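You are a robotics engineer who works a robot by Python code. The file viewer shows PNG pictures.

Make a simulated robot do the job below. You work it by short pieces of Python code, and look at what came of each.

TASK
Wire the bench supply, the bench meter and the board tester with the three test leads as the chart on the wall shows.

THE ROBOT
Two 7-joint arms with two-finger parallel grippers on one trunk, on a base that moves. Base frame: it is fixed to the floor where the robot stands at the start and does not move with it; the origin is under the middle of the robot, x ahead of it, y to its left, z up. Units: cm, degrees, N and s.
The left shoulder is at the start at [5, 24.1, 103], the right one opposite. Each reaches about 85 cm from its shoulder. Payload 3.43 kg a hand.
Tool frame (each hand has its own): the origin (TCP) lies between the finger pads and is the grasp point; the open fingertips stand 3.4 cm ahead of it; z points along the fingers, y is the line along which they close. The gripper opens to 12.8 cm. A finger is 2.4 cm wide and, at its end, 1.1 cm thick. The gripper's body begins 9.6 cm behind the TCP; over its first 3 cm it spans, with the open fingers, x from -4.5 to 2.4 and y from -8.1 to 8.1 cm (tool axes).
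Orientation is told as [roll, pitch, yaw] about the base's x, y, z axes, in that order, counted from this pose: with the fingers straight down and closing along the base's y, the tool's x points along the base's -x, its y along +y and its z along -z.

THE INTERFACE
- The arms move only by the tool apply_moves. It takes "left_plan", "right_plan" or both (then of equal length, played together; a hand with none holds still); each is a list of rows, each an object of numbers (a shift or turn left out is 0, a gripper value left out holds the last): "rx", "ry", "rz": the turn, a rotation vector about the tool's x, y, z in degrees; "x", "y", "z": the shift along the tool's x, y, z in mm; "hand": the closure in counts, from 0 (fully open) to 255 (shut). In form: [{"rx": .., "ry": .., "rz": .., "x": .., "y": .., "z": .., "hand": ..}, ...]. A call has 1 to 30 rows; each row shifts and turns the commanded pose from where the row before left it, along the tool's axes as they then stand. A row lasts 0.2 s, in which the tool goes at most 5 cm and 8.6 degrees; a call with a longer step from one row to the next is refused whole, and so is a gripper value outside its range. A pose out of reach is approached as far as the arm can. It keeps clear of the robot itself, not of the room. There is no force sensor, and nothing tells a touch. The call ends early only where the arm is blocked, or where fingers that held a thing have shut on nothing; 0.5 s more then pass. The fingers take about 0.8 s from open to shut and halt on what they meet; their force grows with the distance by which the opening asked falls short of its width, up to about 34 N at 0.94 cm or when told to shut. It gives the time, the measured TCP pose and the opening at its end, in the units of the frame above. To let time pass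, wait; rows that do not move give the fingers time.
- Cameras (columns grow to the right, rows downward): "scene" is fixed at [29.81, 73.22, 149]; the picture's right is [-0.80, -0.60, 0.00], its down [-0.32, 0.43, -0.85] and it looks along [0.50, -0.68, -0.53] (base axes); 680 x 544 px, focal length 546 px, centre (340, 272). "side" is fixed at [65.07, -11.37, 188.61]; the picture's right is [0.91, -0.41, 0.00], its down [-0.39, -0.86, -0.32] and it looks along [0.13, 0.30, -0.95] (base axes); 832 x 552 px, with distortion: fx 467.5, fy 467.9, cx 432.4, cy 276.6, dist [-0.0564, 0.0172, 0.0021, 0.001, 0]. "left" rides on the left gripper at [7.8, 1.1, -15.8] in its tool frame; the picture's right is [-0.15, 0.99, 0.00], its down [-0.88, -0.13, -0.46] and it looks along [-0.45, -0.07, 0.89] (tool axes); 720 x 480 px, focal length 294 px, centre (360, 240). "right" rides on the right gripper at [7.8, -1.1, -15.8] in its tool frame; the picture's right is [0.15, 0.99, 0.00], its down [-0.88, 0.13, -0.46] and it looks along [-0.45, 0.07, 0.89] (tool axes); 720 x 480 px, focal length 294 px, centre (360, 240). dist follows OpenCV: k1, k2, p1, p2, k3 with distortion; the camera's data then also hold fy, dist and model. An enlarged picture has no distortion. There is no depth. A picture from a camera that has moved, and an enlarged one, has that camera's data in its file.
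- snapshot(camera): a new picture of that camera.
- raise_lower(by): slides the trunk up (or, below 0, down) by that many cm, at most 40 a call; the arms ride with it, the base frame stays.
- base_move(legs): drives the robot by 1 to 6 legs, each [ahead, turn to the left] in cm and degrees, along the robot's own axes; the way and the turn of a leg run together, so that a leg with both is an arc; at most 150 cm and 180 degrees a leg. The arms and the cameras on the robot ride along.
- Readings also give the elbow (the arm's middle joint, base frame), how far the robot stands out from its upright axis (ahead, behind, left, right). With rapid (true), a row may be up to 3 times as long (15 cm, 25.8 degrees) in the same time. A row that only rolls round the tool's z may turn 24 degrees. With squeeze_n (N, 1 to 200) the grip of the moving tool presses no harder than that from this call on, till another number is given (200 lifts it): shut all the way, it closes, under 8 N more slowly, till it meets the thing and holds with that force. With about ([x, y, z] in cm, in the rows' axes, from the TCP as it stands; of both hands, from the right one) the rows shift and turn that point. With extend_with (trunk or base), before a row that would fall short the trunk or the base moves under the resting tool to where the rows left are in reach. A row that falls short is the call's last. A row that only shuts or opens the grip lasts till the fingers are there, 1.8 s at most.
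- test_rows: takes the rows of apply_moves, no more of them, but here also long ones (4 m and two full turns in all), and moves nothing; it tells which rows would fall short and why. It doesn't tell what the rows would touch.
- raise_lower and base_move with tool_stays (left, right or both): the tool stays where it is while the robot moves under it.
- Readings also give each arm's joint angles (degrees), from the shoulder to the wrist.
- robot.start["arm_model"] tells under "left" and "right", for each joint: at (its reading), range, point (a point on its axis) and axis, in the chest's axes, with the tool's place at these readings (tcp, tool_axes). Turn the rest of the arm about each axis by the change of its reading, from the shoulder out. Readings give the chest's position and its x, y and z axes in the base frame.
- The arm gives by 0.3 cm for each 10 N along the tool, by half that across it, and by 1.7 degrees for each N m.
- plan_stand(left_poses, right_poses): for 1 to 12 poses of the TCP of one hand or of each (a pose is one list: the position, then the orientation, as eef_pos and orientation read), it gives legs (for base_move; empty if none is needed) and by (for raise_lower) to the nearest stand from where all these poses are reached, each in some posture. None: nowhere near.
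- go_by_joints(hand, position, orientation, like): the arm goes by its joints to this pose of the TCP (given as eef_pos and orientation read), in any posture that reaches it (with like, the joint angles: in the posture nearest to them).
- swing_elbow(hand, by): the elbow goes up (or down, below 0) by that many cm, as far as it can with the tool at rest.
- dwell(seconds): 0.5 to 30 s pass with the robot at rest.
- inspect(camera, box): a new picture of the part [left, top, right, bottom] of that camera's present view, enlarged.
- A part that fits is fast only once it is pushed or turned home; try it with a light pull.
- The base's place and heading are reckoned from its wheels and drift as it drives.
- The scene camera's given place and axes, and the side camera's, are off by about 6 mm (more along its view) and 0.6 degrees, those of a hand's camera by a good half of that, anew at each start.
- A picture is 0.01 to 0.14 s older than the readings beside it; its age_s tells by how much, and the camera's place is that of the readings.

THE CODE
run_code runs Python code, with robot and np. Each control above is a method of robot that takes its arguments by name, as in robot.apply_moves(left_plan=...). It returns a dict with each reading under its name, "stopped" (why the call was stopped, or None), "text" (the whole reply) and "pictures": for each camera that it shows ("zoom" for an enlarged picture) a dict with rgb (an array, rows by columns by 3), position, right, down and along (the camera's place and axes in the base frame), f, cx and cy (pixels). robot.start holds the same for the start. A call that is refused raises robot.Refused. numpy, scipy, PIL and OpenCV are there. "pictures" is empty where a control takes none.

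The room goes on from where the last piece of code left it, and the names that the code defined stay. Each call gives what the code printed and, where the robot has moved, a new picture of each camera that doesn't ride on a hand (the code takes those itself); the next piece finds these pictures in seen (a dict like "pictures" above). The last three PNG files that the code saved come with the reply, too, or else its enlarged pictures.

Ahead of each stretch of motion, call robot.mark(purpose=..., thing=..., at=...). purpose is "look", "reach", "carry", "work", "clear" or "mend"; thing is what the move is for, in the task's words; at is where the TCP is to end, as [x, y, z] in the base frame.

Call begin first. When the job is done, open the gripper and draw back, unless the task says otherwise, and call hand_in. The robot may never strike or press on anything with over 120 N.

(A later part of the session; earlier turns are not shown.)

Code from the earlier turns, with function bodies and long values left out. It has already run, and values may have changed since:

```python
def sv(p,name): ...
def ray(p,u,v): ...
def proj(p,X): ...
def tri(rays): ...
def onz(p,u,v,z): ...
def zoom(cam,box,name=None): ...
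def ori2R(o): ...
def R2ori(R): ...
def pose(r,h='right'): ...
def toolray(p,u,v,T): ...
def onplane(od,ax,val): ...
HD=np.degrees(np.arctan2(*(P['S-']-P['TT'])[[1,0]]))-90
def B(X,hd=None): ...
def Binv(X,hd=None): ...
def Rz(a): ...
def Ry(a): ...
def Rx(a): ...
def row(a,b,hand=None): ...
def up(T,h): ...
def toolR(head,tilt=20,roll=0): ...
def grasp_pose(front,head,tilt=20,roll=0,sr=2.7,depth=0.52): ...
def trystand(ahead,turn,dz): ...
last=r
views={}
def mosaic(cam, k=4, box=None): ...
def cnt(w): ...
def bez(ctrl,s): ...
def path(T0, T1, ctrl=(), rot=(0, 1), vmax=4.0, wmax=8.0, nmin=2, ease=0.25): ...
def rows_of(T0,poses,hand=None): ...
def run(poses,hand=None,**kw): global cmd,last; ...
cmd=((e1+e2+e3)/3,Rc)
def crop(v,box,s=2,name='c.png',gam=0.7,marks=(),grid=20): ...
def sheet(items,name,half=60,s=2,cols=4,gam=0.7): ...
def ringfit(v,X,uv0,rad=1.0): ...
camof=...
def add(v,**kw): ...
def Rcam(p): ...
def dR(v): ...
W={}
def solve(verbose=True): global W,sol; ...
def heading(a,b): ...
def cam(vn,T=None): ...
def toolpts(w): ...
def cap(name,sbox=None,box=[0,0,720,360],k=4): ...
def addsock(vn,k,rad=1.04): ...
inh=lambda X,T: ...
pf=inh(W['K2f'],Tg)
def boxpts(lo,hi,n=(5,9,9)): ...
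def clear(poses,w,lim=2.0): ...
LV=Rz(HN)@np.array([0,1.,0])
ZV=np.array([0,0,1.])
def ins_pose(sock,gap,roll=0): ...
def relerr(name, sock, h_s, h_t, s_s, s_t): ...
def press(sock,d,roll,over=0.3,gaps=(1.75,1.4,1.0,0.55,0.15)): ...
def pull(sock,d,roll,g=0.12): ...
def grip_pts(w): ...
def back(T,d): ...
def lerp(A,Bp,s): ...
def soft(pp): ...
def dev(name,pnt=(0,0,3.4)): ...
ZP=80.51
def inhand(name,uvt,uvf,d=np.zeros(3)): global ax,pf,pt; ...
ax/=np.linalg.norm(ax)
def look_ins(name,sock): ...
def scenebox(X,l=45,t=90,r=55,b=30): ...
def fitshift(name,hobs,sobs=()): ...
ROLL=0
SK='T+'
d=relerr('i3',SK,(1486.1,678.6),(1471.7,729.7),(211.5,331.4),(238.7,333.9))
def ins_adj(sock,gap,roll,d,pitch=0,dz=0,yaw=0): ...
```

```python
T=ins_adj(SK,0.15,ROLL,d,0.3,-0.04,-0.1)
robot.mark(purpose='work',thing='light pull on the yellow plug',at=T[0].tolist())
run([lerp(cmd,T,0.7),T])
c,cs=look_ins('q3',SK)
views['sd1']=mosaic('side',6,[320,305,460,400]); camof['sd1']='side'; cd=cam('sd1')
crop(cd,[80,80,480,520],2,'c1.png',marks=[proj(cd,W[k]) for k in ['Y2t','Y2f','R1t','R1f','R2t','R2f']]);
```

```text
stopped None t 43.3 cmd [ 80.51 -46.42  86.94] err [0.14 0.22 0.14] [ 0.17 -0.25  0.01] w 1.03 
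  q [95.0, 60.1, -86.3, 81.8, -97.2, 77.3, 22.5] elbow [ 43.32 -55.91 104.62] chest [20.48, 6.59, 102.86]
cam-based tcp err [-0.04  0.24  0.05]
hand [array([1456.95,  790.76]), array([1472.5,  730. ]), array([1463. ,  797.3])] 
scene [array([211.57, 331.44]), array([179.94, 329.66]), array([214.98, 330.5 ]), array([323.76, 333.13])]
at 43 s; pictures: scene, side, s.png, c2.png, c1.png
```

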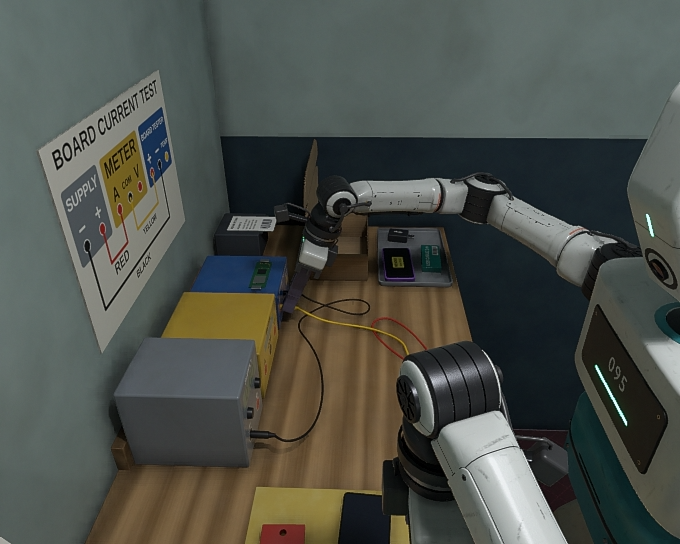

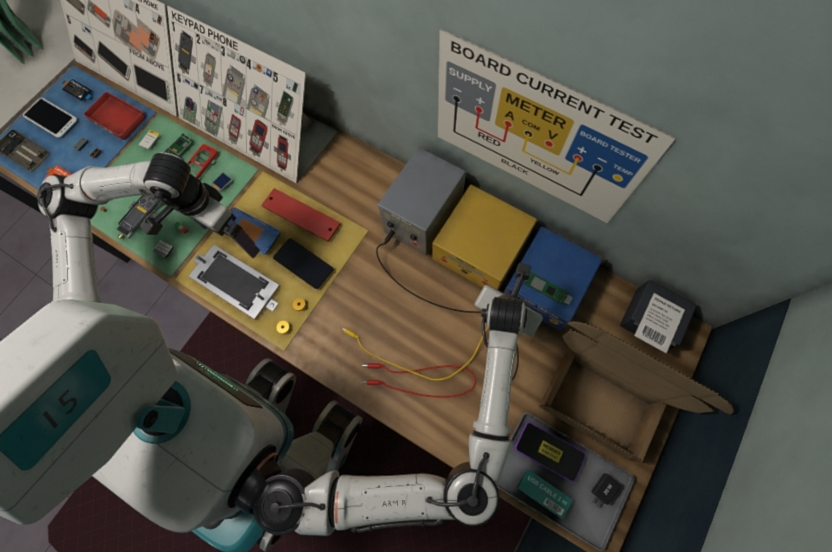

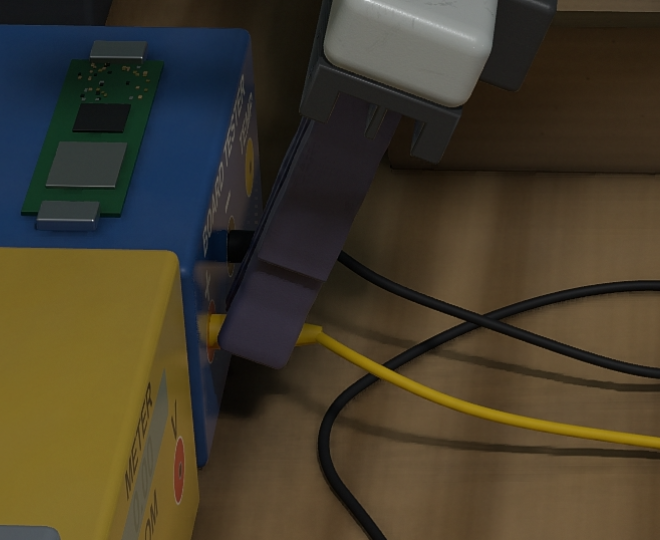

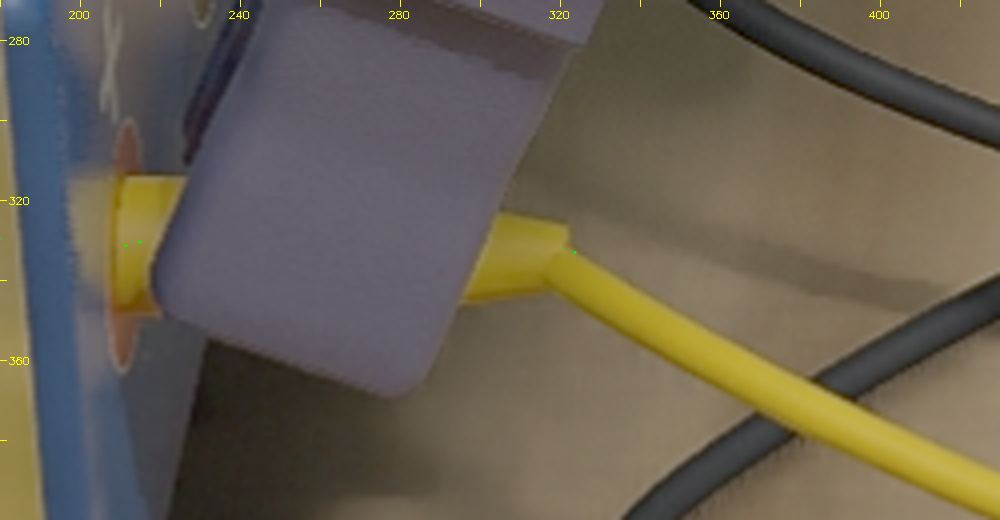

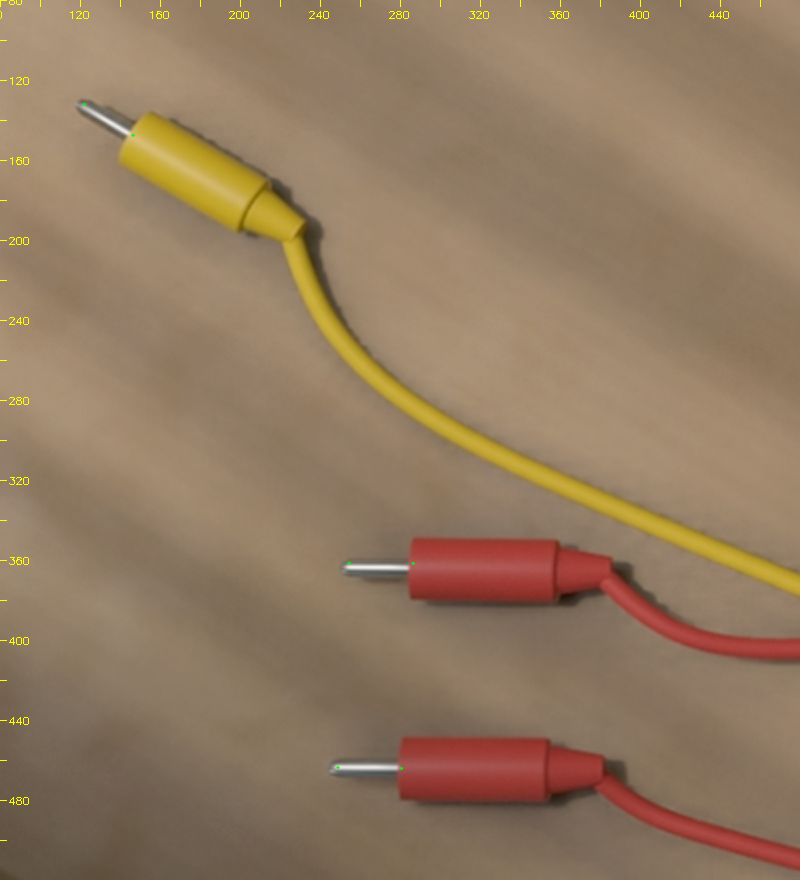

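```python
def release_reach(G,clear_thing,thing,w=2.6,c1=(-6,1,6)):
    Rt=back(cmd,3.5); pr_=path(cmd,Rt,vmax=1.6)
    pp=soft(path(Rt,G,ctrl=[Rt[0]+Binv(c1),G[0]+Binv([0,-1,11]),G[0]+Binv([0,-0.3,5])],rot=(0.0,0.8),vmax=3.5))
    clear(pr_,w); clear(pp,w)
    t=robot.test_rows(right_plan=rows_of(cmd,(pr_[-1:]+pp)))['text']; print(len(pp),t); assert 'every row' in t
    robot.mark(purpose='clear',thing=clear_thing,at=Rt[0].tolist()); run([cmd]+pr_,cnt(w))
    assert last['stopped'] is None
    robot.mark(purpose='reach',thing=thing,at=G[0].tolist()); run(pp)
dY=Binv([0.22,0.0,0.05])
GY2=grasp_pose(W['Y2f']-dY,HD+89.7,tilt=22,roll=0,depth=0.5,sr=2.78)
release_reach(GY2,'yellow plug in the board tester','yellow test lead, second plug')
cap('h4'); c=cam('h4',(cmd[0]+dY,cmd[1]))
crop(c,[1200,620,1700,960],2,'c1.png',marks=[proj(c,W[k]) for k in ['Y2t','Y2f']]);
```

```text
clear {('tip', 'tester'): (0.86, 0)}
clear {('tip', 'table'): (0.04, 17)}
18 every row is in reach
stopped None t 44.9 cmd [ 79.18 -46.43  90.18] err [-0.16 -0.06  0.2 ] [ 0.13 -0.03  0.04] w 2.63 
  q [98.1, 61.5, -84.7, 83.9, -96.1, 82.1, 22.7] elbow [ 42.53 -56.5  105.46] chest [20.43, 6.56, 102.86]
stopped None t 49.0 cmd [ 57.16 -18.66  83.56] err [0.03 0.23 0.17] [-0.08 -0.06  0.13] w 2.63 
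  q [87.5, 56.6, -82.2, 125.7, -80.3, 74.7, -20.5] elbow [ 44.72 -54.81 102.73] chest [20.45, 6.63, 103.08]
cam-based tcp err [-0.05 -0.05 -0.02]
at 49 s; pictures: scene, side, r.png, c1.png
```

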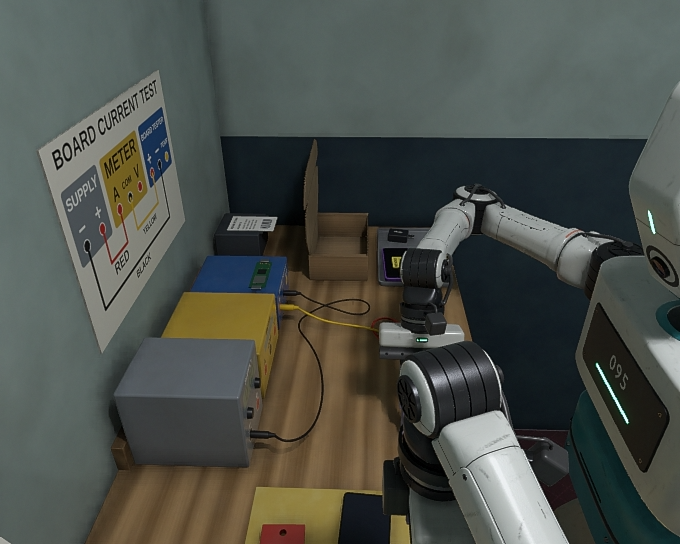

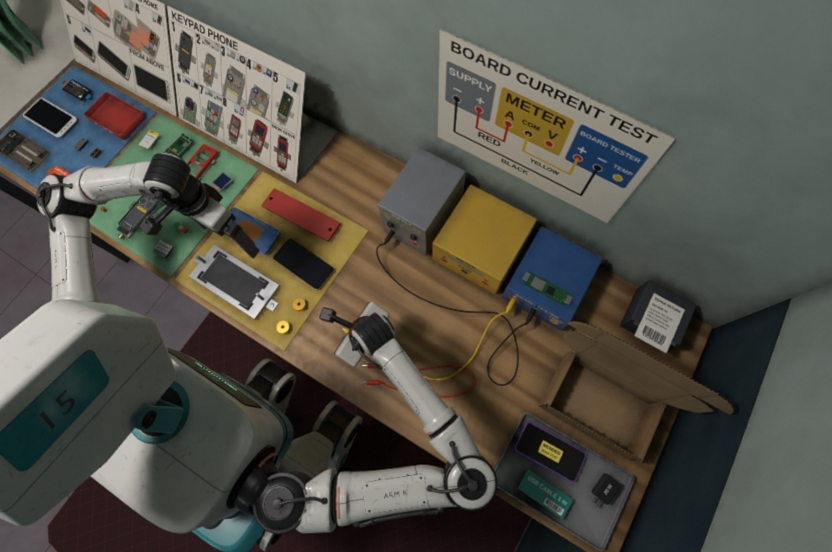

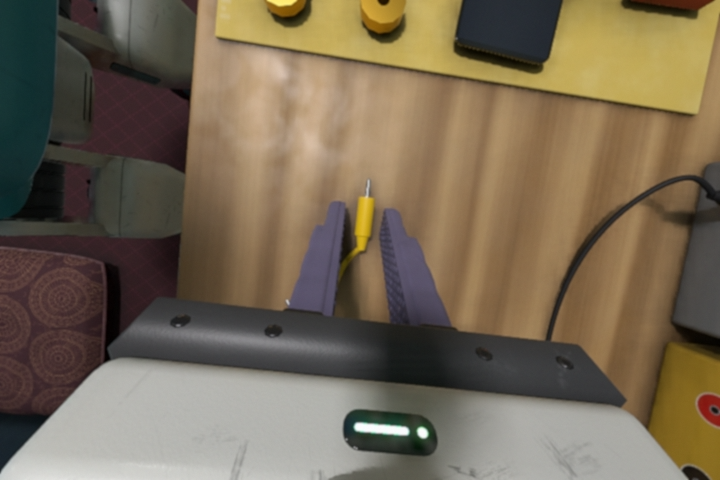

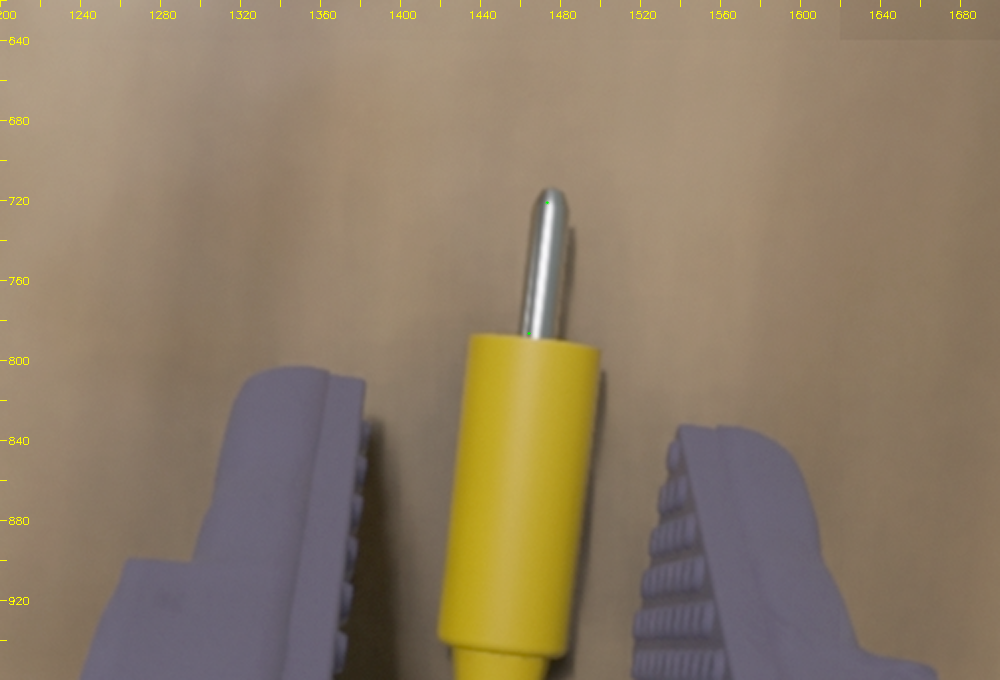

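```python
run([cmd],255)
cap('g4',box=[0,0,720,280]); c=cam('g4',(cmd[0]+dY,cmd[1]))
crop(c,[1340,620,1620,880],3,'c1.png',marks=[(1473.5,722),(1464,790.5)]);
```

```text
stopped None t 49.7 cmd [ 57.16 -18.66  83.56] err [0.03 0.23 0.17] [-0.08 -0.06  0.13] w 1.07 
  q [87.5, 56.6, -82.2, 125.7, -80.3, 74.8, -20.5] elbow [ 44.93 -54.65 102.56] chest [20.45, 6.63, 103.08]
cam-based tcp err [-0.05 -0.05 -0.02]
at 50 s; pictures: scene, side, r.png, c1.png
```

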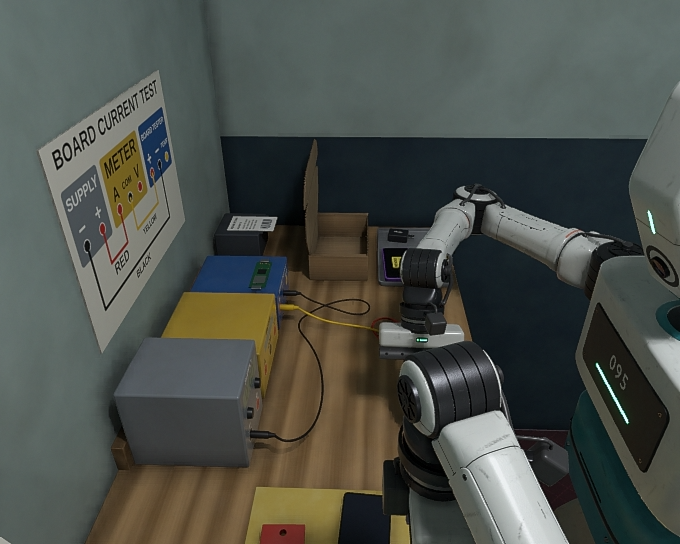

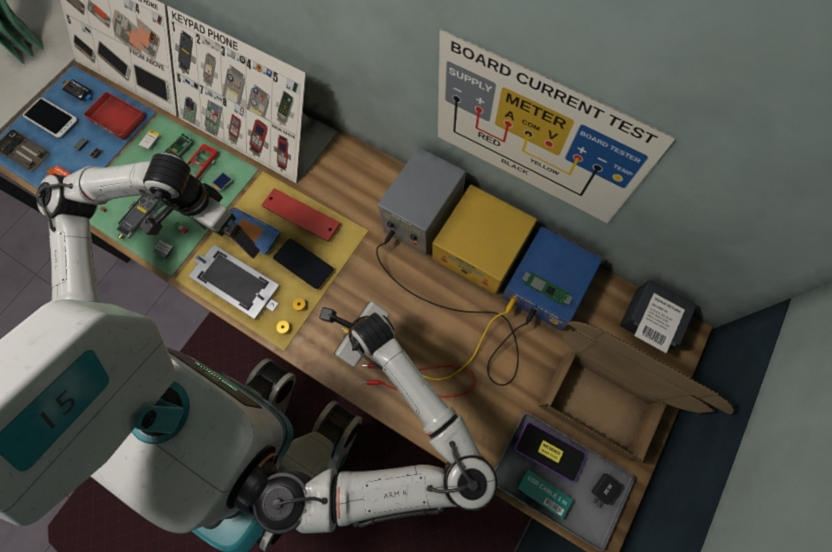

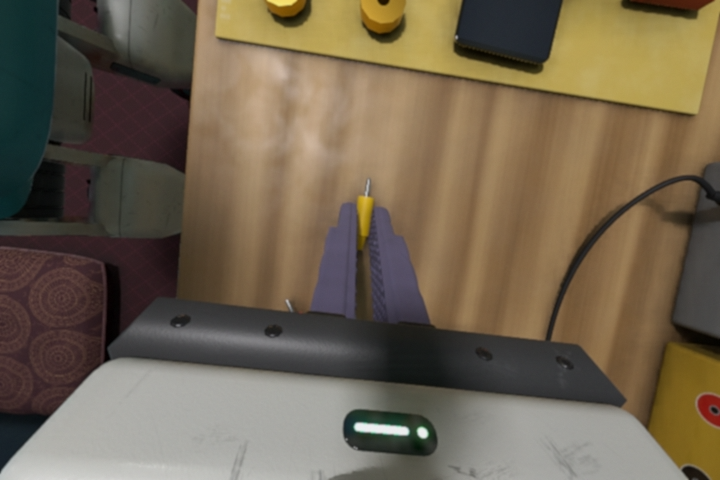

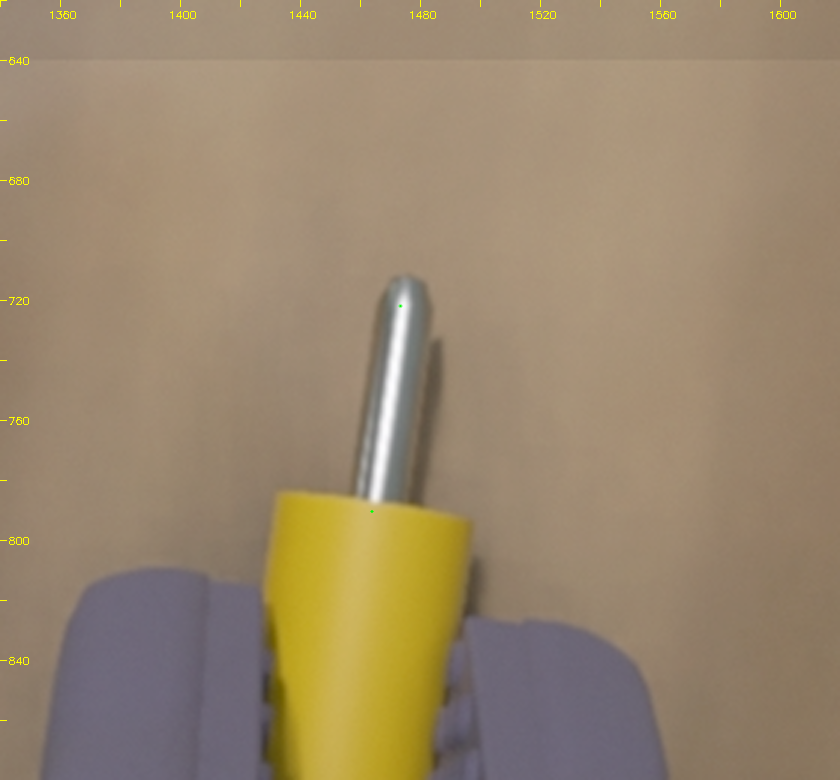

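```python
inhand('g4',(1475,720.5),(1465,788.7),dY); ax[1]*=0.5; ax/=np.linalg.norm(ax)
def carry(thing,dI,c1=(0,-1,11),c2=(-10,2,6)):
    I=ins_adj(SK,2.1,ROLL,dI)
    pp=soft(path(cmd,I,ctrl=[cmd[0]+Binv(c1),I[0]+Binv(c2)],rot=(0.03,0.92),vmax=3.5))
    clear(pp,1.1); clear([ins_pose(SK,-0.05,ROLL)],2.6); t=robot.test_rows(right_plan=rows_of(cmd,pp+[ins_pose(SK,-0.7,ROLL)]))['text']; print(len(pp),t); assert 'every row' in t
    robot.mark(purpose='carry',thing=thing,at=ins_pose(SK,0,ROLL)[0].tolist()); run(pp)
ROLL=0; SK='MCOM'
carry('yellow test lead to the meter COM socket',Binv([-0.04,0.1,0.06]))
c,cs=look_ins('i4',SK)
print(ringfit(c,W[SK],proj(c,W[SK]),1.06),ringfit(cs,W[SK],proj(cs,W[SK]),1.06))
```

```text
pf [1.53 0.01 3.97] pt [2.67 0.03 4.43] len 1.2245305119445153 tilt 22.000000000000014 yaw 0.5851432895250734
clear {('tip', 'table'): (1.04, 0)}
clear {('tip', 'meter'): (0.45, 0), ('fing', 'meter'): (1.96, 0)}
18 every row is in reach
stopped None t 53.9 cmd [ 78.36 -33.14  86.93] err [-0.12  0.2   0.27] [-0.02 -0.14 -0.15] w 1.07 
  q [96.6, 50.9, -88.5, 95.3, -100.9, 80.6, 45.4] elbow [ 46.83 -52.7  106.  ] chest [20.48, 6.57, 103.11]
cam-based tcp err [-0.09  0.22  0.14]
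hand [array([1476.06,  672.12]), array([1475. ,  720.5]), array([1465. ,  788.7])] 
scene [array([213.11, 330.67]), array([240.66, 330.53]), array([280.05, 331.52]), array([401.02, 334.18])]
(array([1478.  ,  674.83]), np.float64(0.9929608229075073), np.float64(23.707882375331085)) (array([213.37, 330.54]), np.float64(1.0112950709651927), np.float64(16.5568876819619))
at 54 s; pictures: scene, side, s.png, c1.png, c2.png
```

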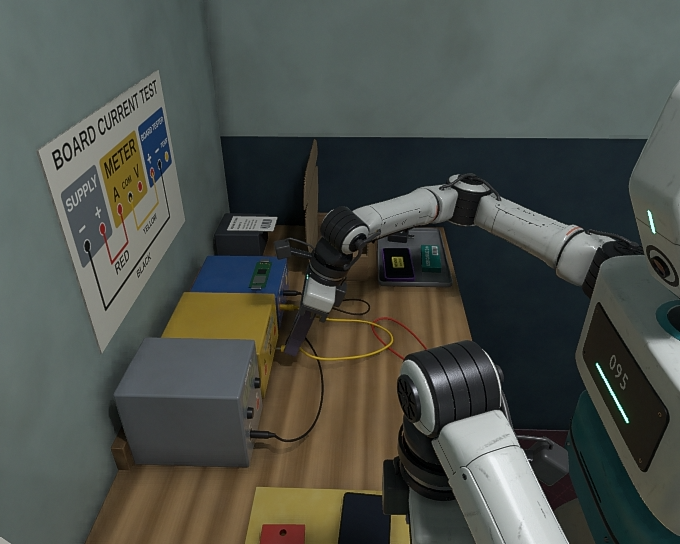

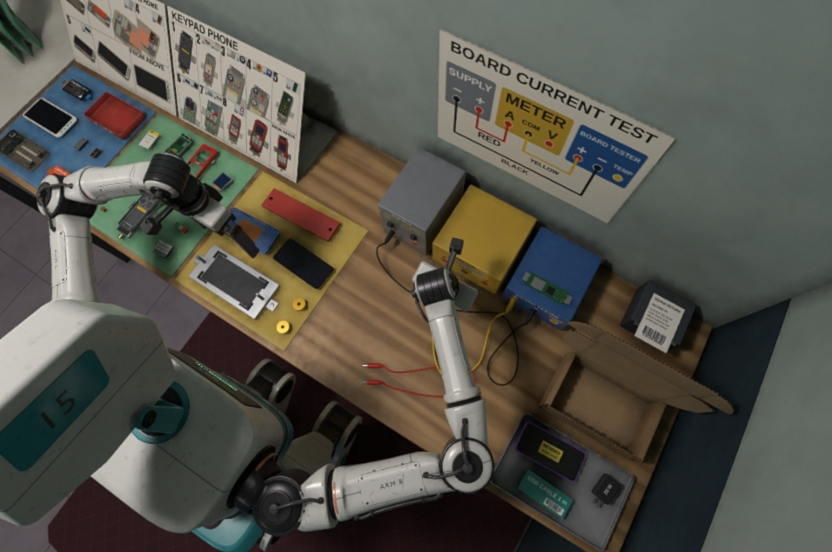

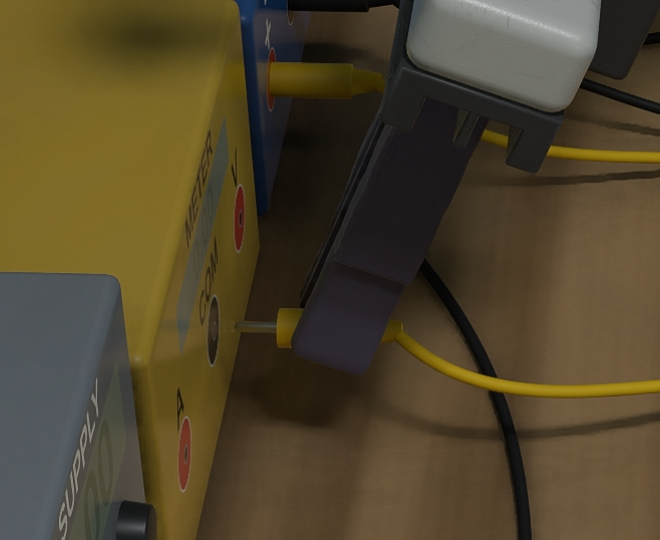

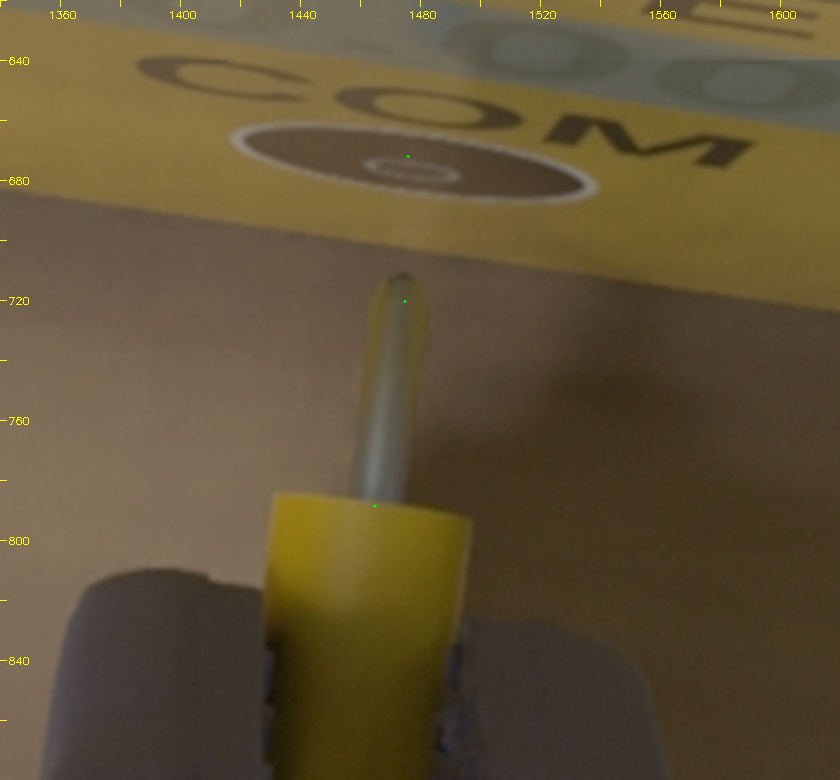

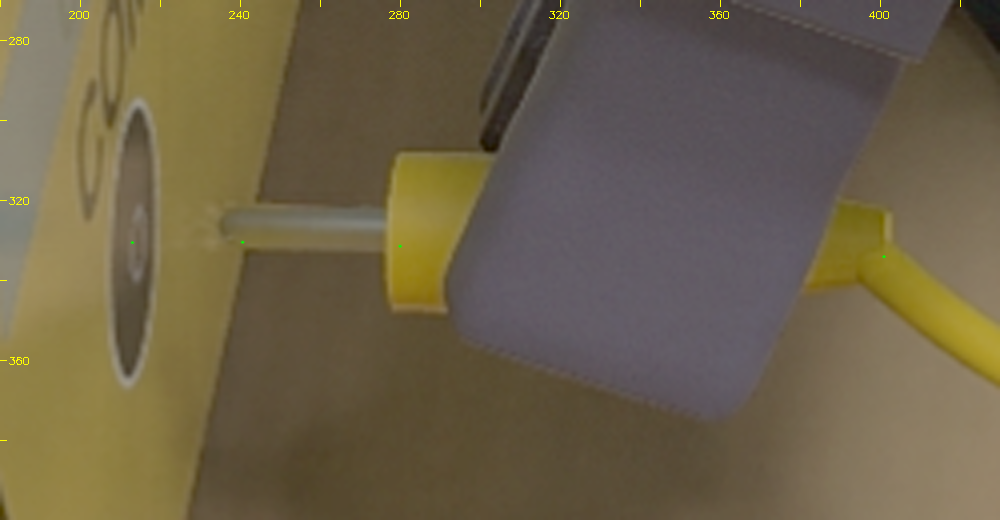

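```python
d=relerr('i4',SK,(1478,674.6),(1473.3,720.2),(213.4,330.5),(240,326.5))
def press2(d,over=0.58):
    pp=[]
    for g,k in [(1.75,0),(1.35,0),(0.9,0.3),(0.42,0.6),(0.0,0.85),(-0.35,0.95),(-over,1)]:
        pp.append(ins_adj(SK,g,ROLL,d,0.9*k,-0.12*k,-0.2*k))
    return run(pp)
robot.mark(purpose='work',thing='press the yellow plug into the meter COM socket',at=(ins_pose(SK,0,ROLL)[0]-d).tolist())
press2(d)
c,cs=look_ins('p4',SK)
```

```text
hand offset [0.   0.09 0.23] res [ 0. -0.  0.  0.]
stopped None t 55.7 cmd [ 80.95 -33.1   86.6 ] err [-0.48  0.15  0.54] [-0.38  0.71  0.33] w 1.07 
  q [95.7, 48.0, -88.3, 89.3, -100.8, 79.4, 42.1] elbow [ 48.06 -51.66 105.65] chest [20.33, 6.43, 103.32]
cam-based tcp err [-0.22  0.22  0.28]
hand [array([1457.28,  819.21]), array([1475. ,  720.5]), array([1465. ,  788.7])] 
scene [array([213.11, 330.67]), array([156.53, 335.53]), array([195.8, 337.1]), array([316.39, 341.5 ])]
at 56 s; pictures: scene, side, s.png, c1.png, c2.png
```

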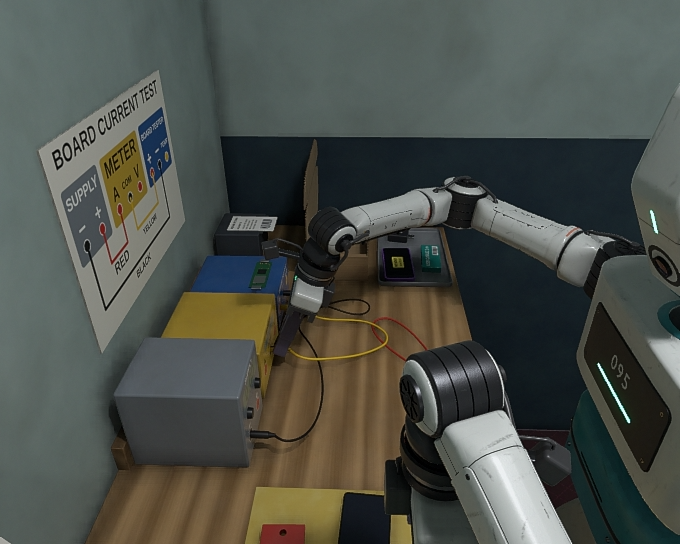

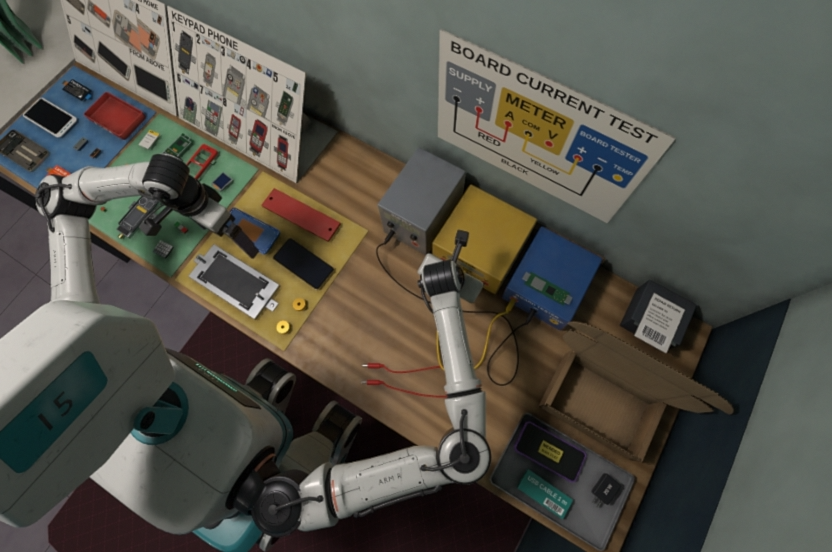

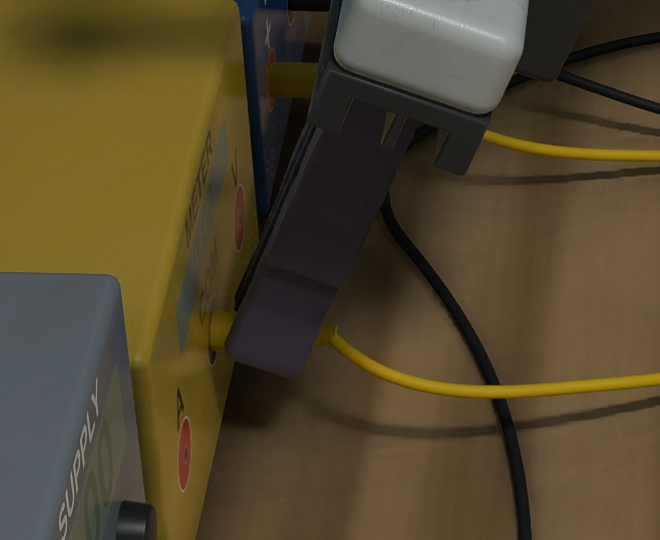

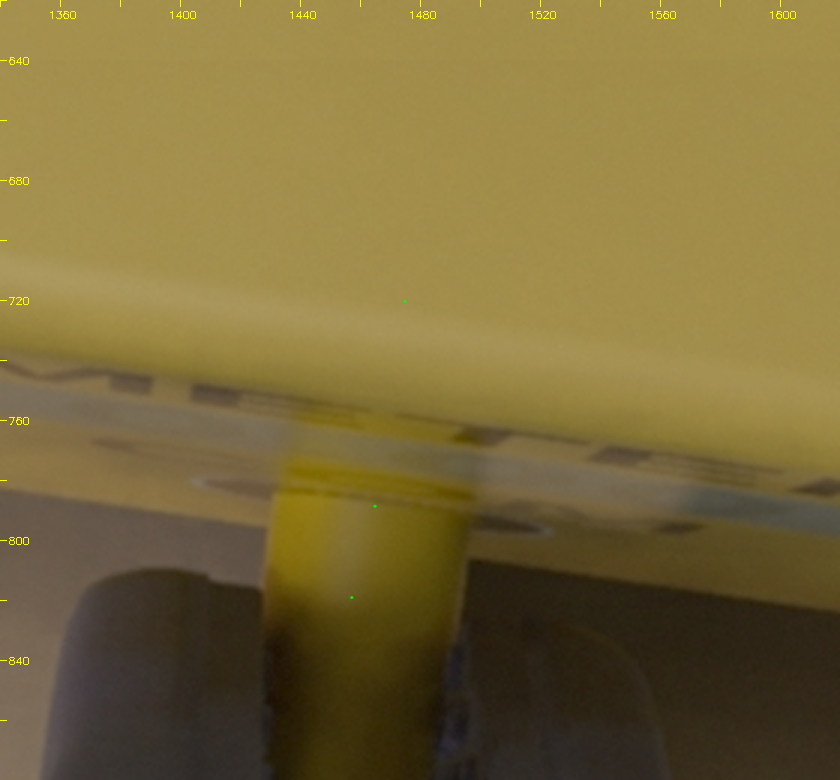

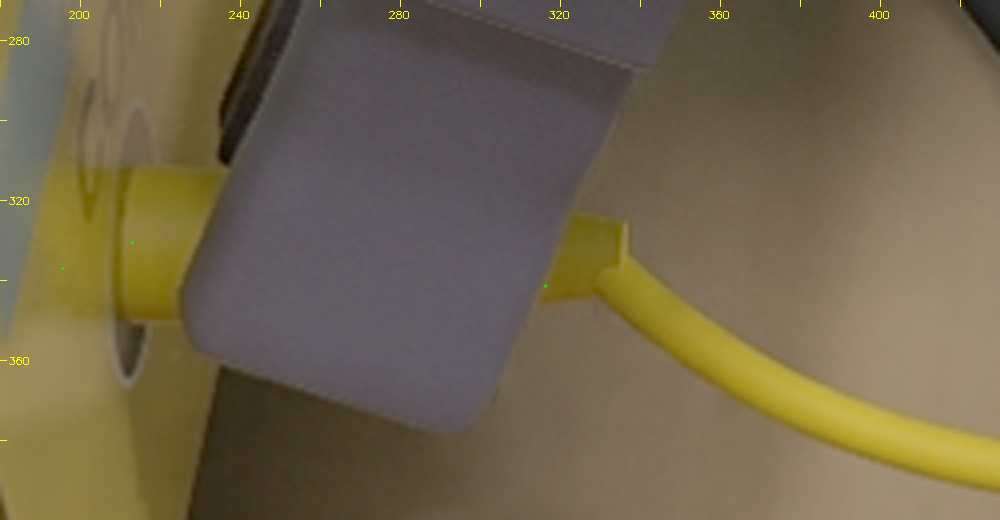

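```python
def pull2(d,thing):
    T=ins_adj(SK,0.15,ROLL,d,0.3,-0.03,-0.1)
    robot.mark(purpose='work',thing=thing,at=T[0].tolist()); run([lerp(cmd,T,0.7),T])
pull2(d,'light pull on the yellow plug')
c,cs=look_ins('q4',SK)
views['sd2']=mosaic('side',6,[340,330,480,425]); camof['sd2']='side'; cd=cam('sd2')
crop(cd,[100,160,400,380],3,'c1.png',marks=[proj(cd,W[k]) for k in ['R1t','R1f','R2t','R2f']]);
```

```text
stopped None t 56.3 cmd [ 80.26 -33.11  86.72] err [0.18 0.15 0.37] [ 0.42 -0.44  0.23] w 1.07 
  q [95.7, 48.9, -88.2, 90.8, -101.4, 78.8, 42.8] elbow [ 47.89 -52.04 105.45] chest [20.48, 6.62, 103.25]
cam-based tcp err [-0.13  0.16  0.04]
hand [array([1462.5 ,  778.64]), array([1475. ,  720.5]), array([1465. ,  788.7])] 
scene [array([213.11, 330.67]), array([179.73, 334.17]), array([219.03, 335.37]), array([339.71, 338.66])]
at 56 s; pictures: scene, side, s.png, c2.png, c1.png
```

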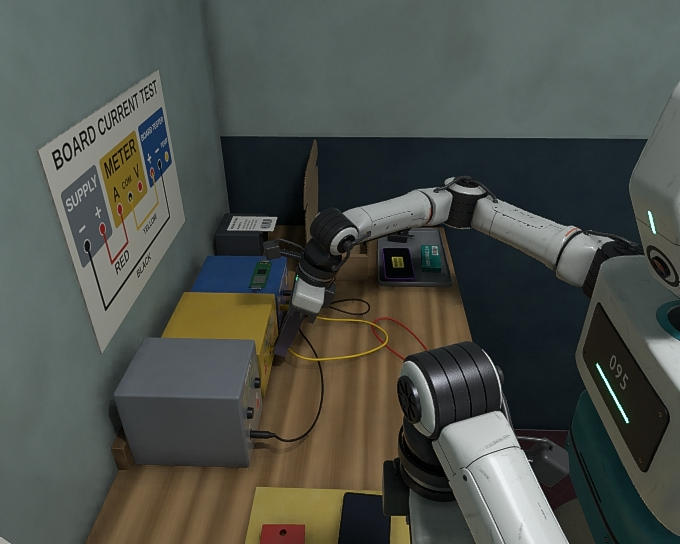

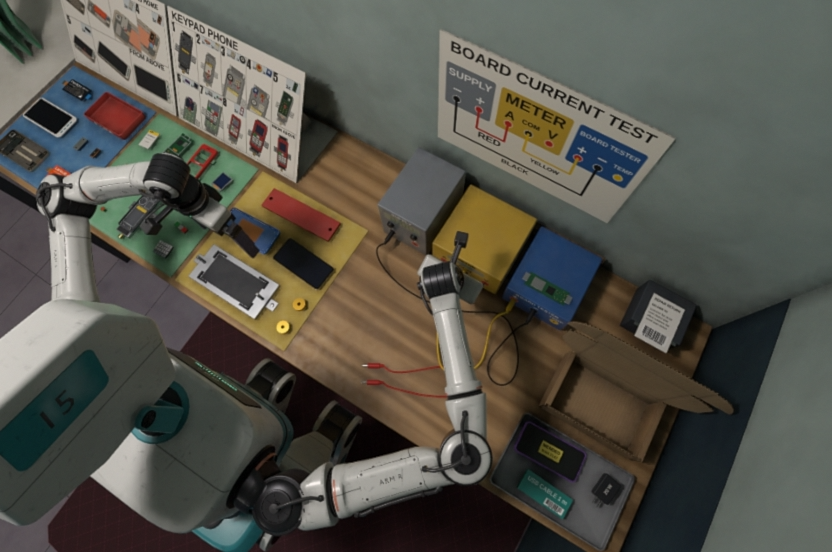

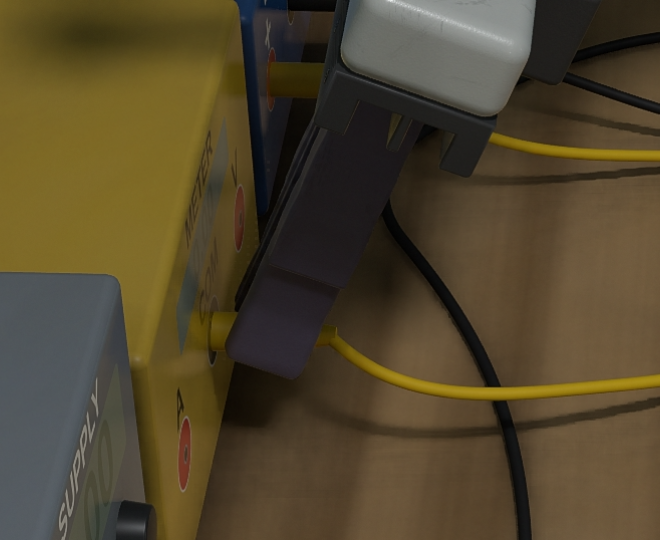

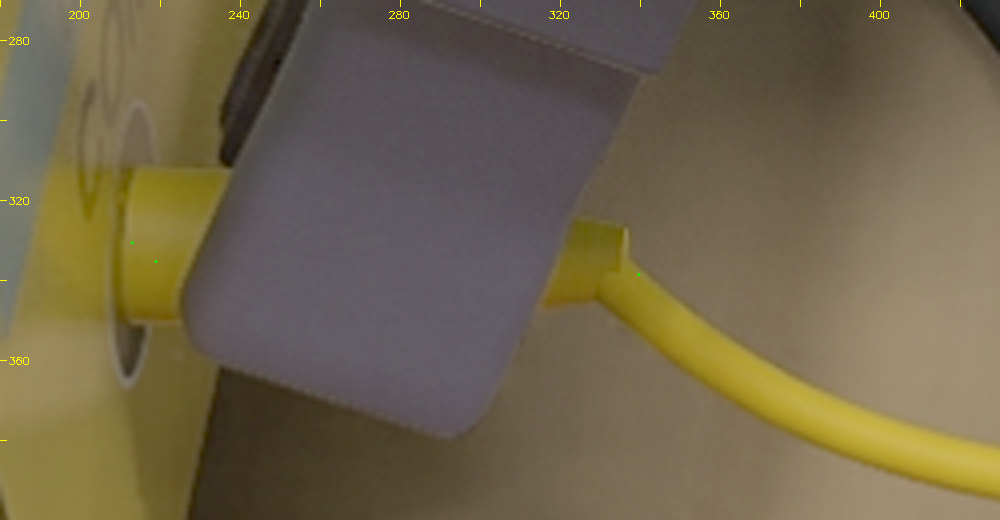

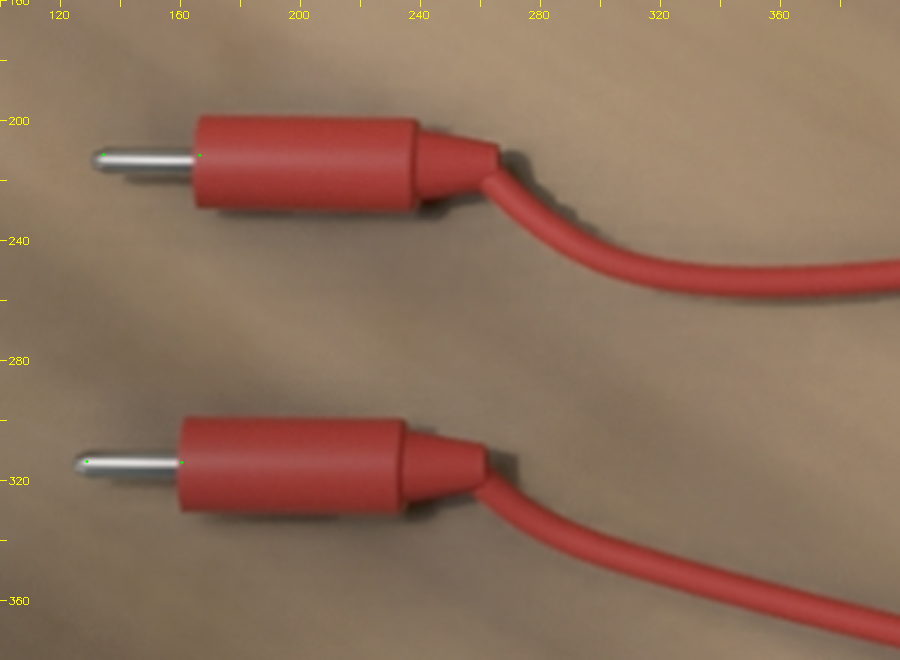

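```python
R1t,R1f,R1b=[onz(cd,*u,ZP) for u in [(134.5,213.3),(166,213.8),(266,215)]]; hR1=heading(R1t,R1b); print(B(R1f),hR1-HD)
dRr=Binv([0.18,0.02,0.06])
GR1=grasp_pose(R1f-dRr,hR1,tilt=22,roll=0,depth=0.5,sr=2.78)
release_reach(GR1,'yellow plug in the meter','red test lead, first plug',c1=(-6,0,6))
cap('h5'); c=cam('h5',(cmd[0]+dRr,cmd[1]))
crop(c,[1200,620,1700,960],2,'c1.png',marks=[proj(c,X) for X in [R1t,R1f,W['R2t'],W['R2f']]]);
```

```text
[ 53.23 -25.05  80.51] 120.4321143256845
clear {('tip', 'meter'): (1.05, 0)}
clear {('tip', 'table'): (0.03, 21)}
22 every row is in reach
stopped None t 58.1 cmd [ 78.93 -33.12  89.96] err [-0.14 -0.09  0.04] [-0.07 -0.05  0.15] w 2.65 
  q [98.7, 50.0, -86.6, 92.8, -99.2, 83.5, 43.2] elbow [ 47.29 -52.28 106.75] chest [20.49, 6.6, 103.26]
stopped None t 62.8 cmd [ 54.54 -27.6   83.55] err [-0.09  0.17  0.17] [ 0.17  0.14 -0.14] w 2.65 
  q [86.3, 67.9, -80.8, 121.0, -68.1, 86.6, -66.2] elbow [ 39.76 -58.17 102.53] chest [20.54, 6.7, 103.18]
cam-based tcp err [ 0.11 -0.06  0.06]
at 63 s; pictures: scene, side, r.png, c1.png
```

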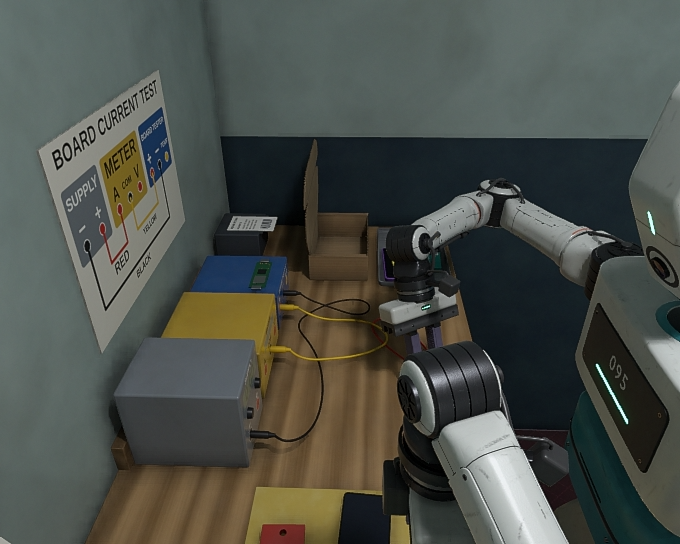

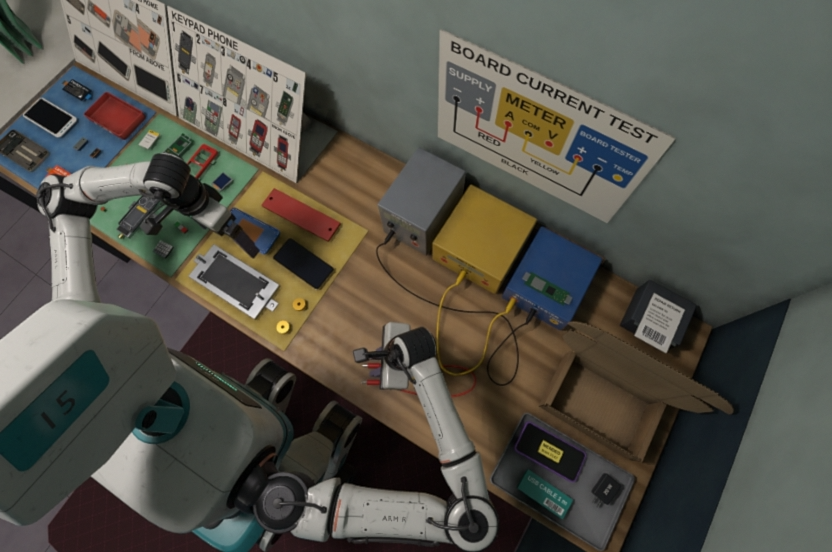

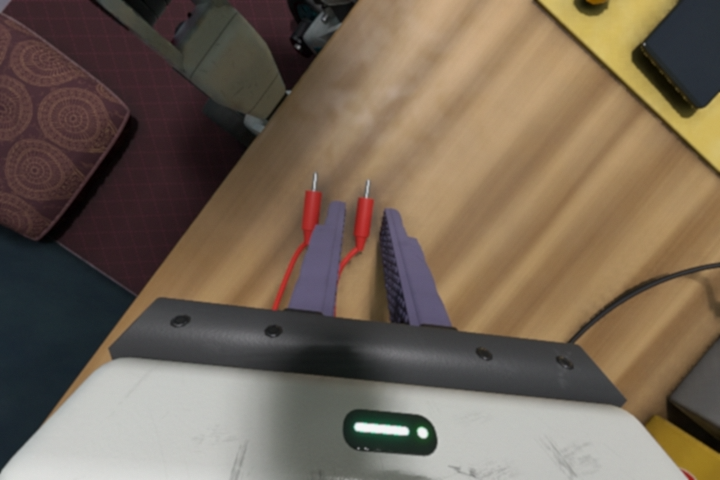

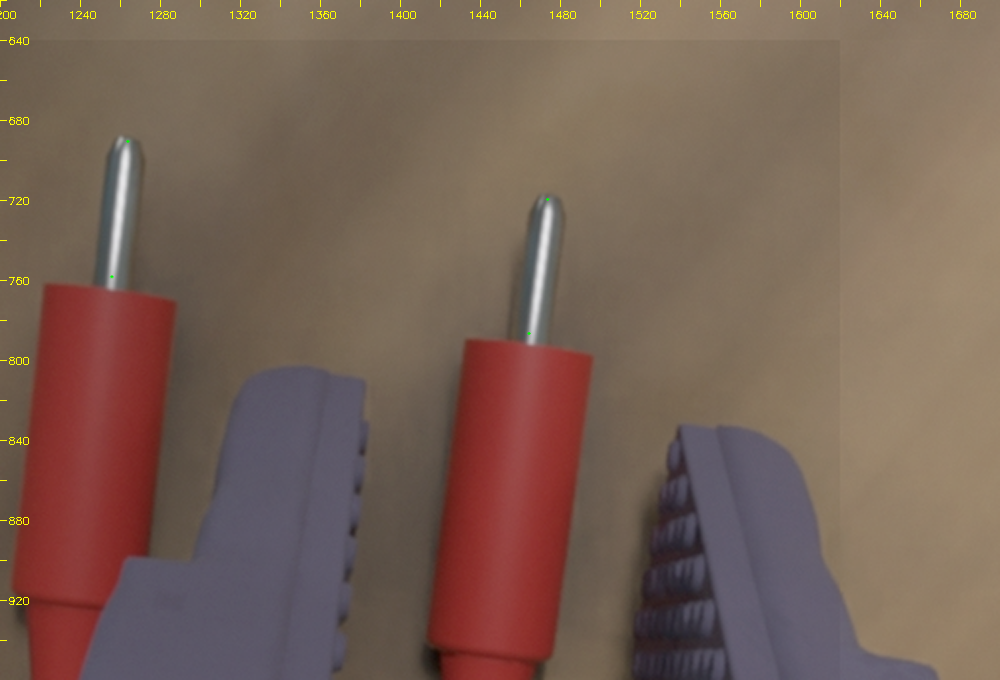

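```python
run([cmd],255)
cap('g5',box=[0,0,720,280]); c=cam('g5',(cmd[0]+dRr,cmd[1]))
crop(c,[1340,620,1620,880],3,'c1.png',marks=[(1473.5,725),(1464.3,793)]);
```

```text
stopped None t 63.5 cmd [ 54.54 -27.6   83.55] err [-0.09  0.17  0.16] [ 0.17  0.14 -0.14] w 0.99 
  q [86.3, 67.9, -80.8, 121.0, -68.1, 86.6, -66.2] elbow [ 39.76 -58.17 102.53] chest [20.54, 6.7, 103.18]
cam-based tcp err [ 0.11 -0.06  0.05]
at 64 s; pictures: scene, side, r.png, c1.png
```

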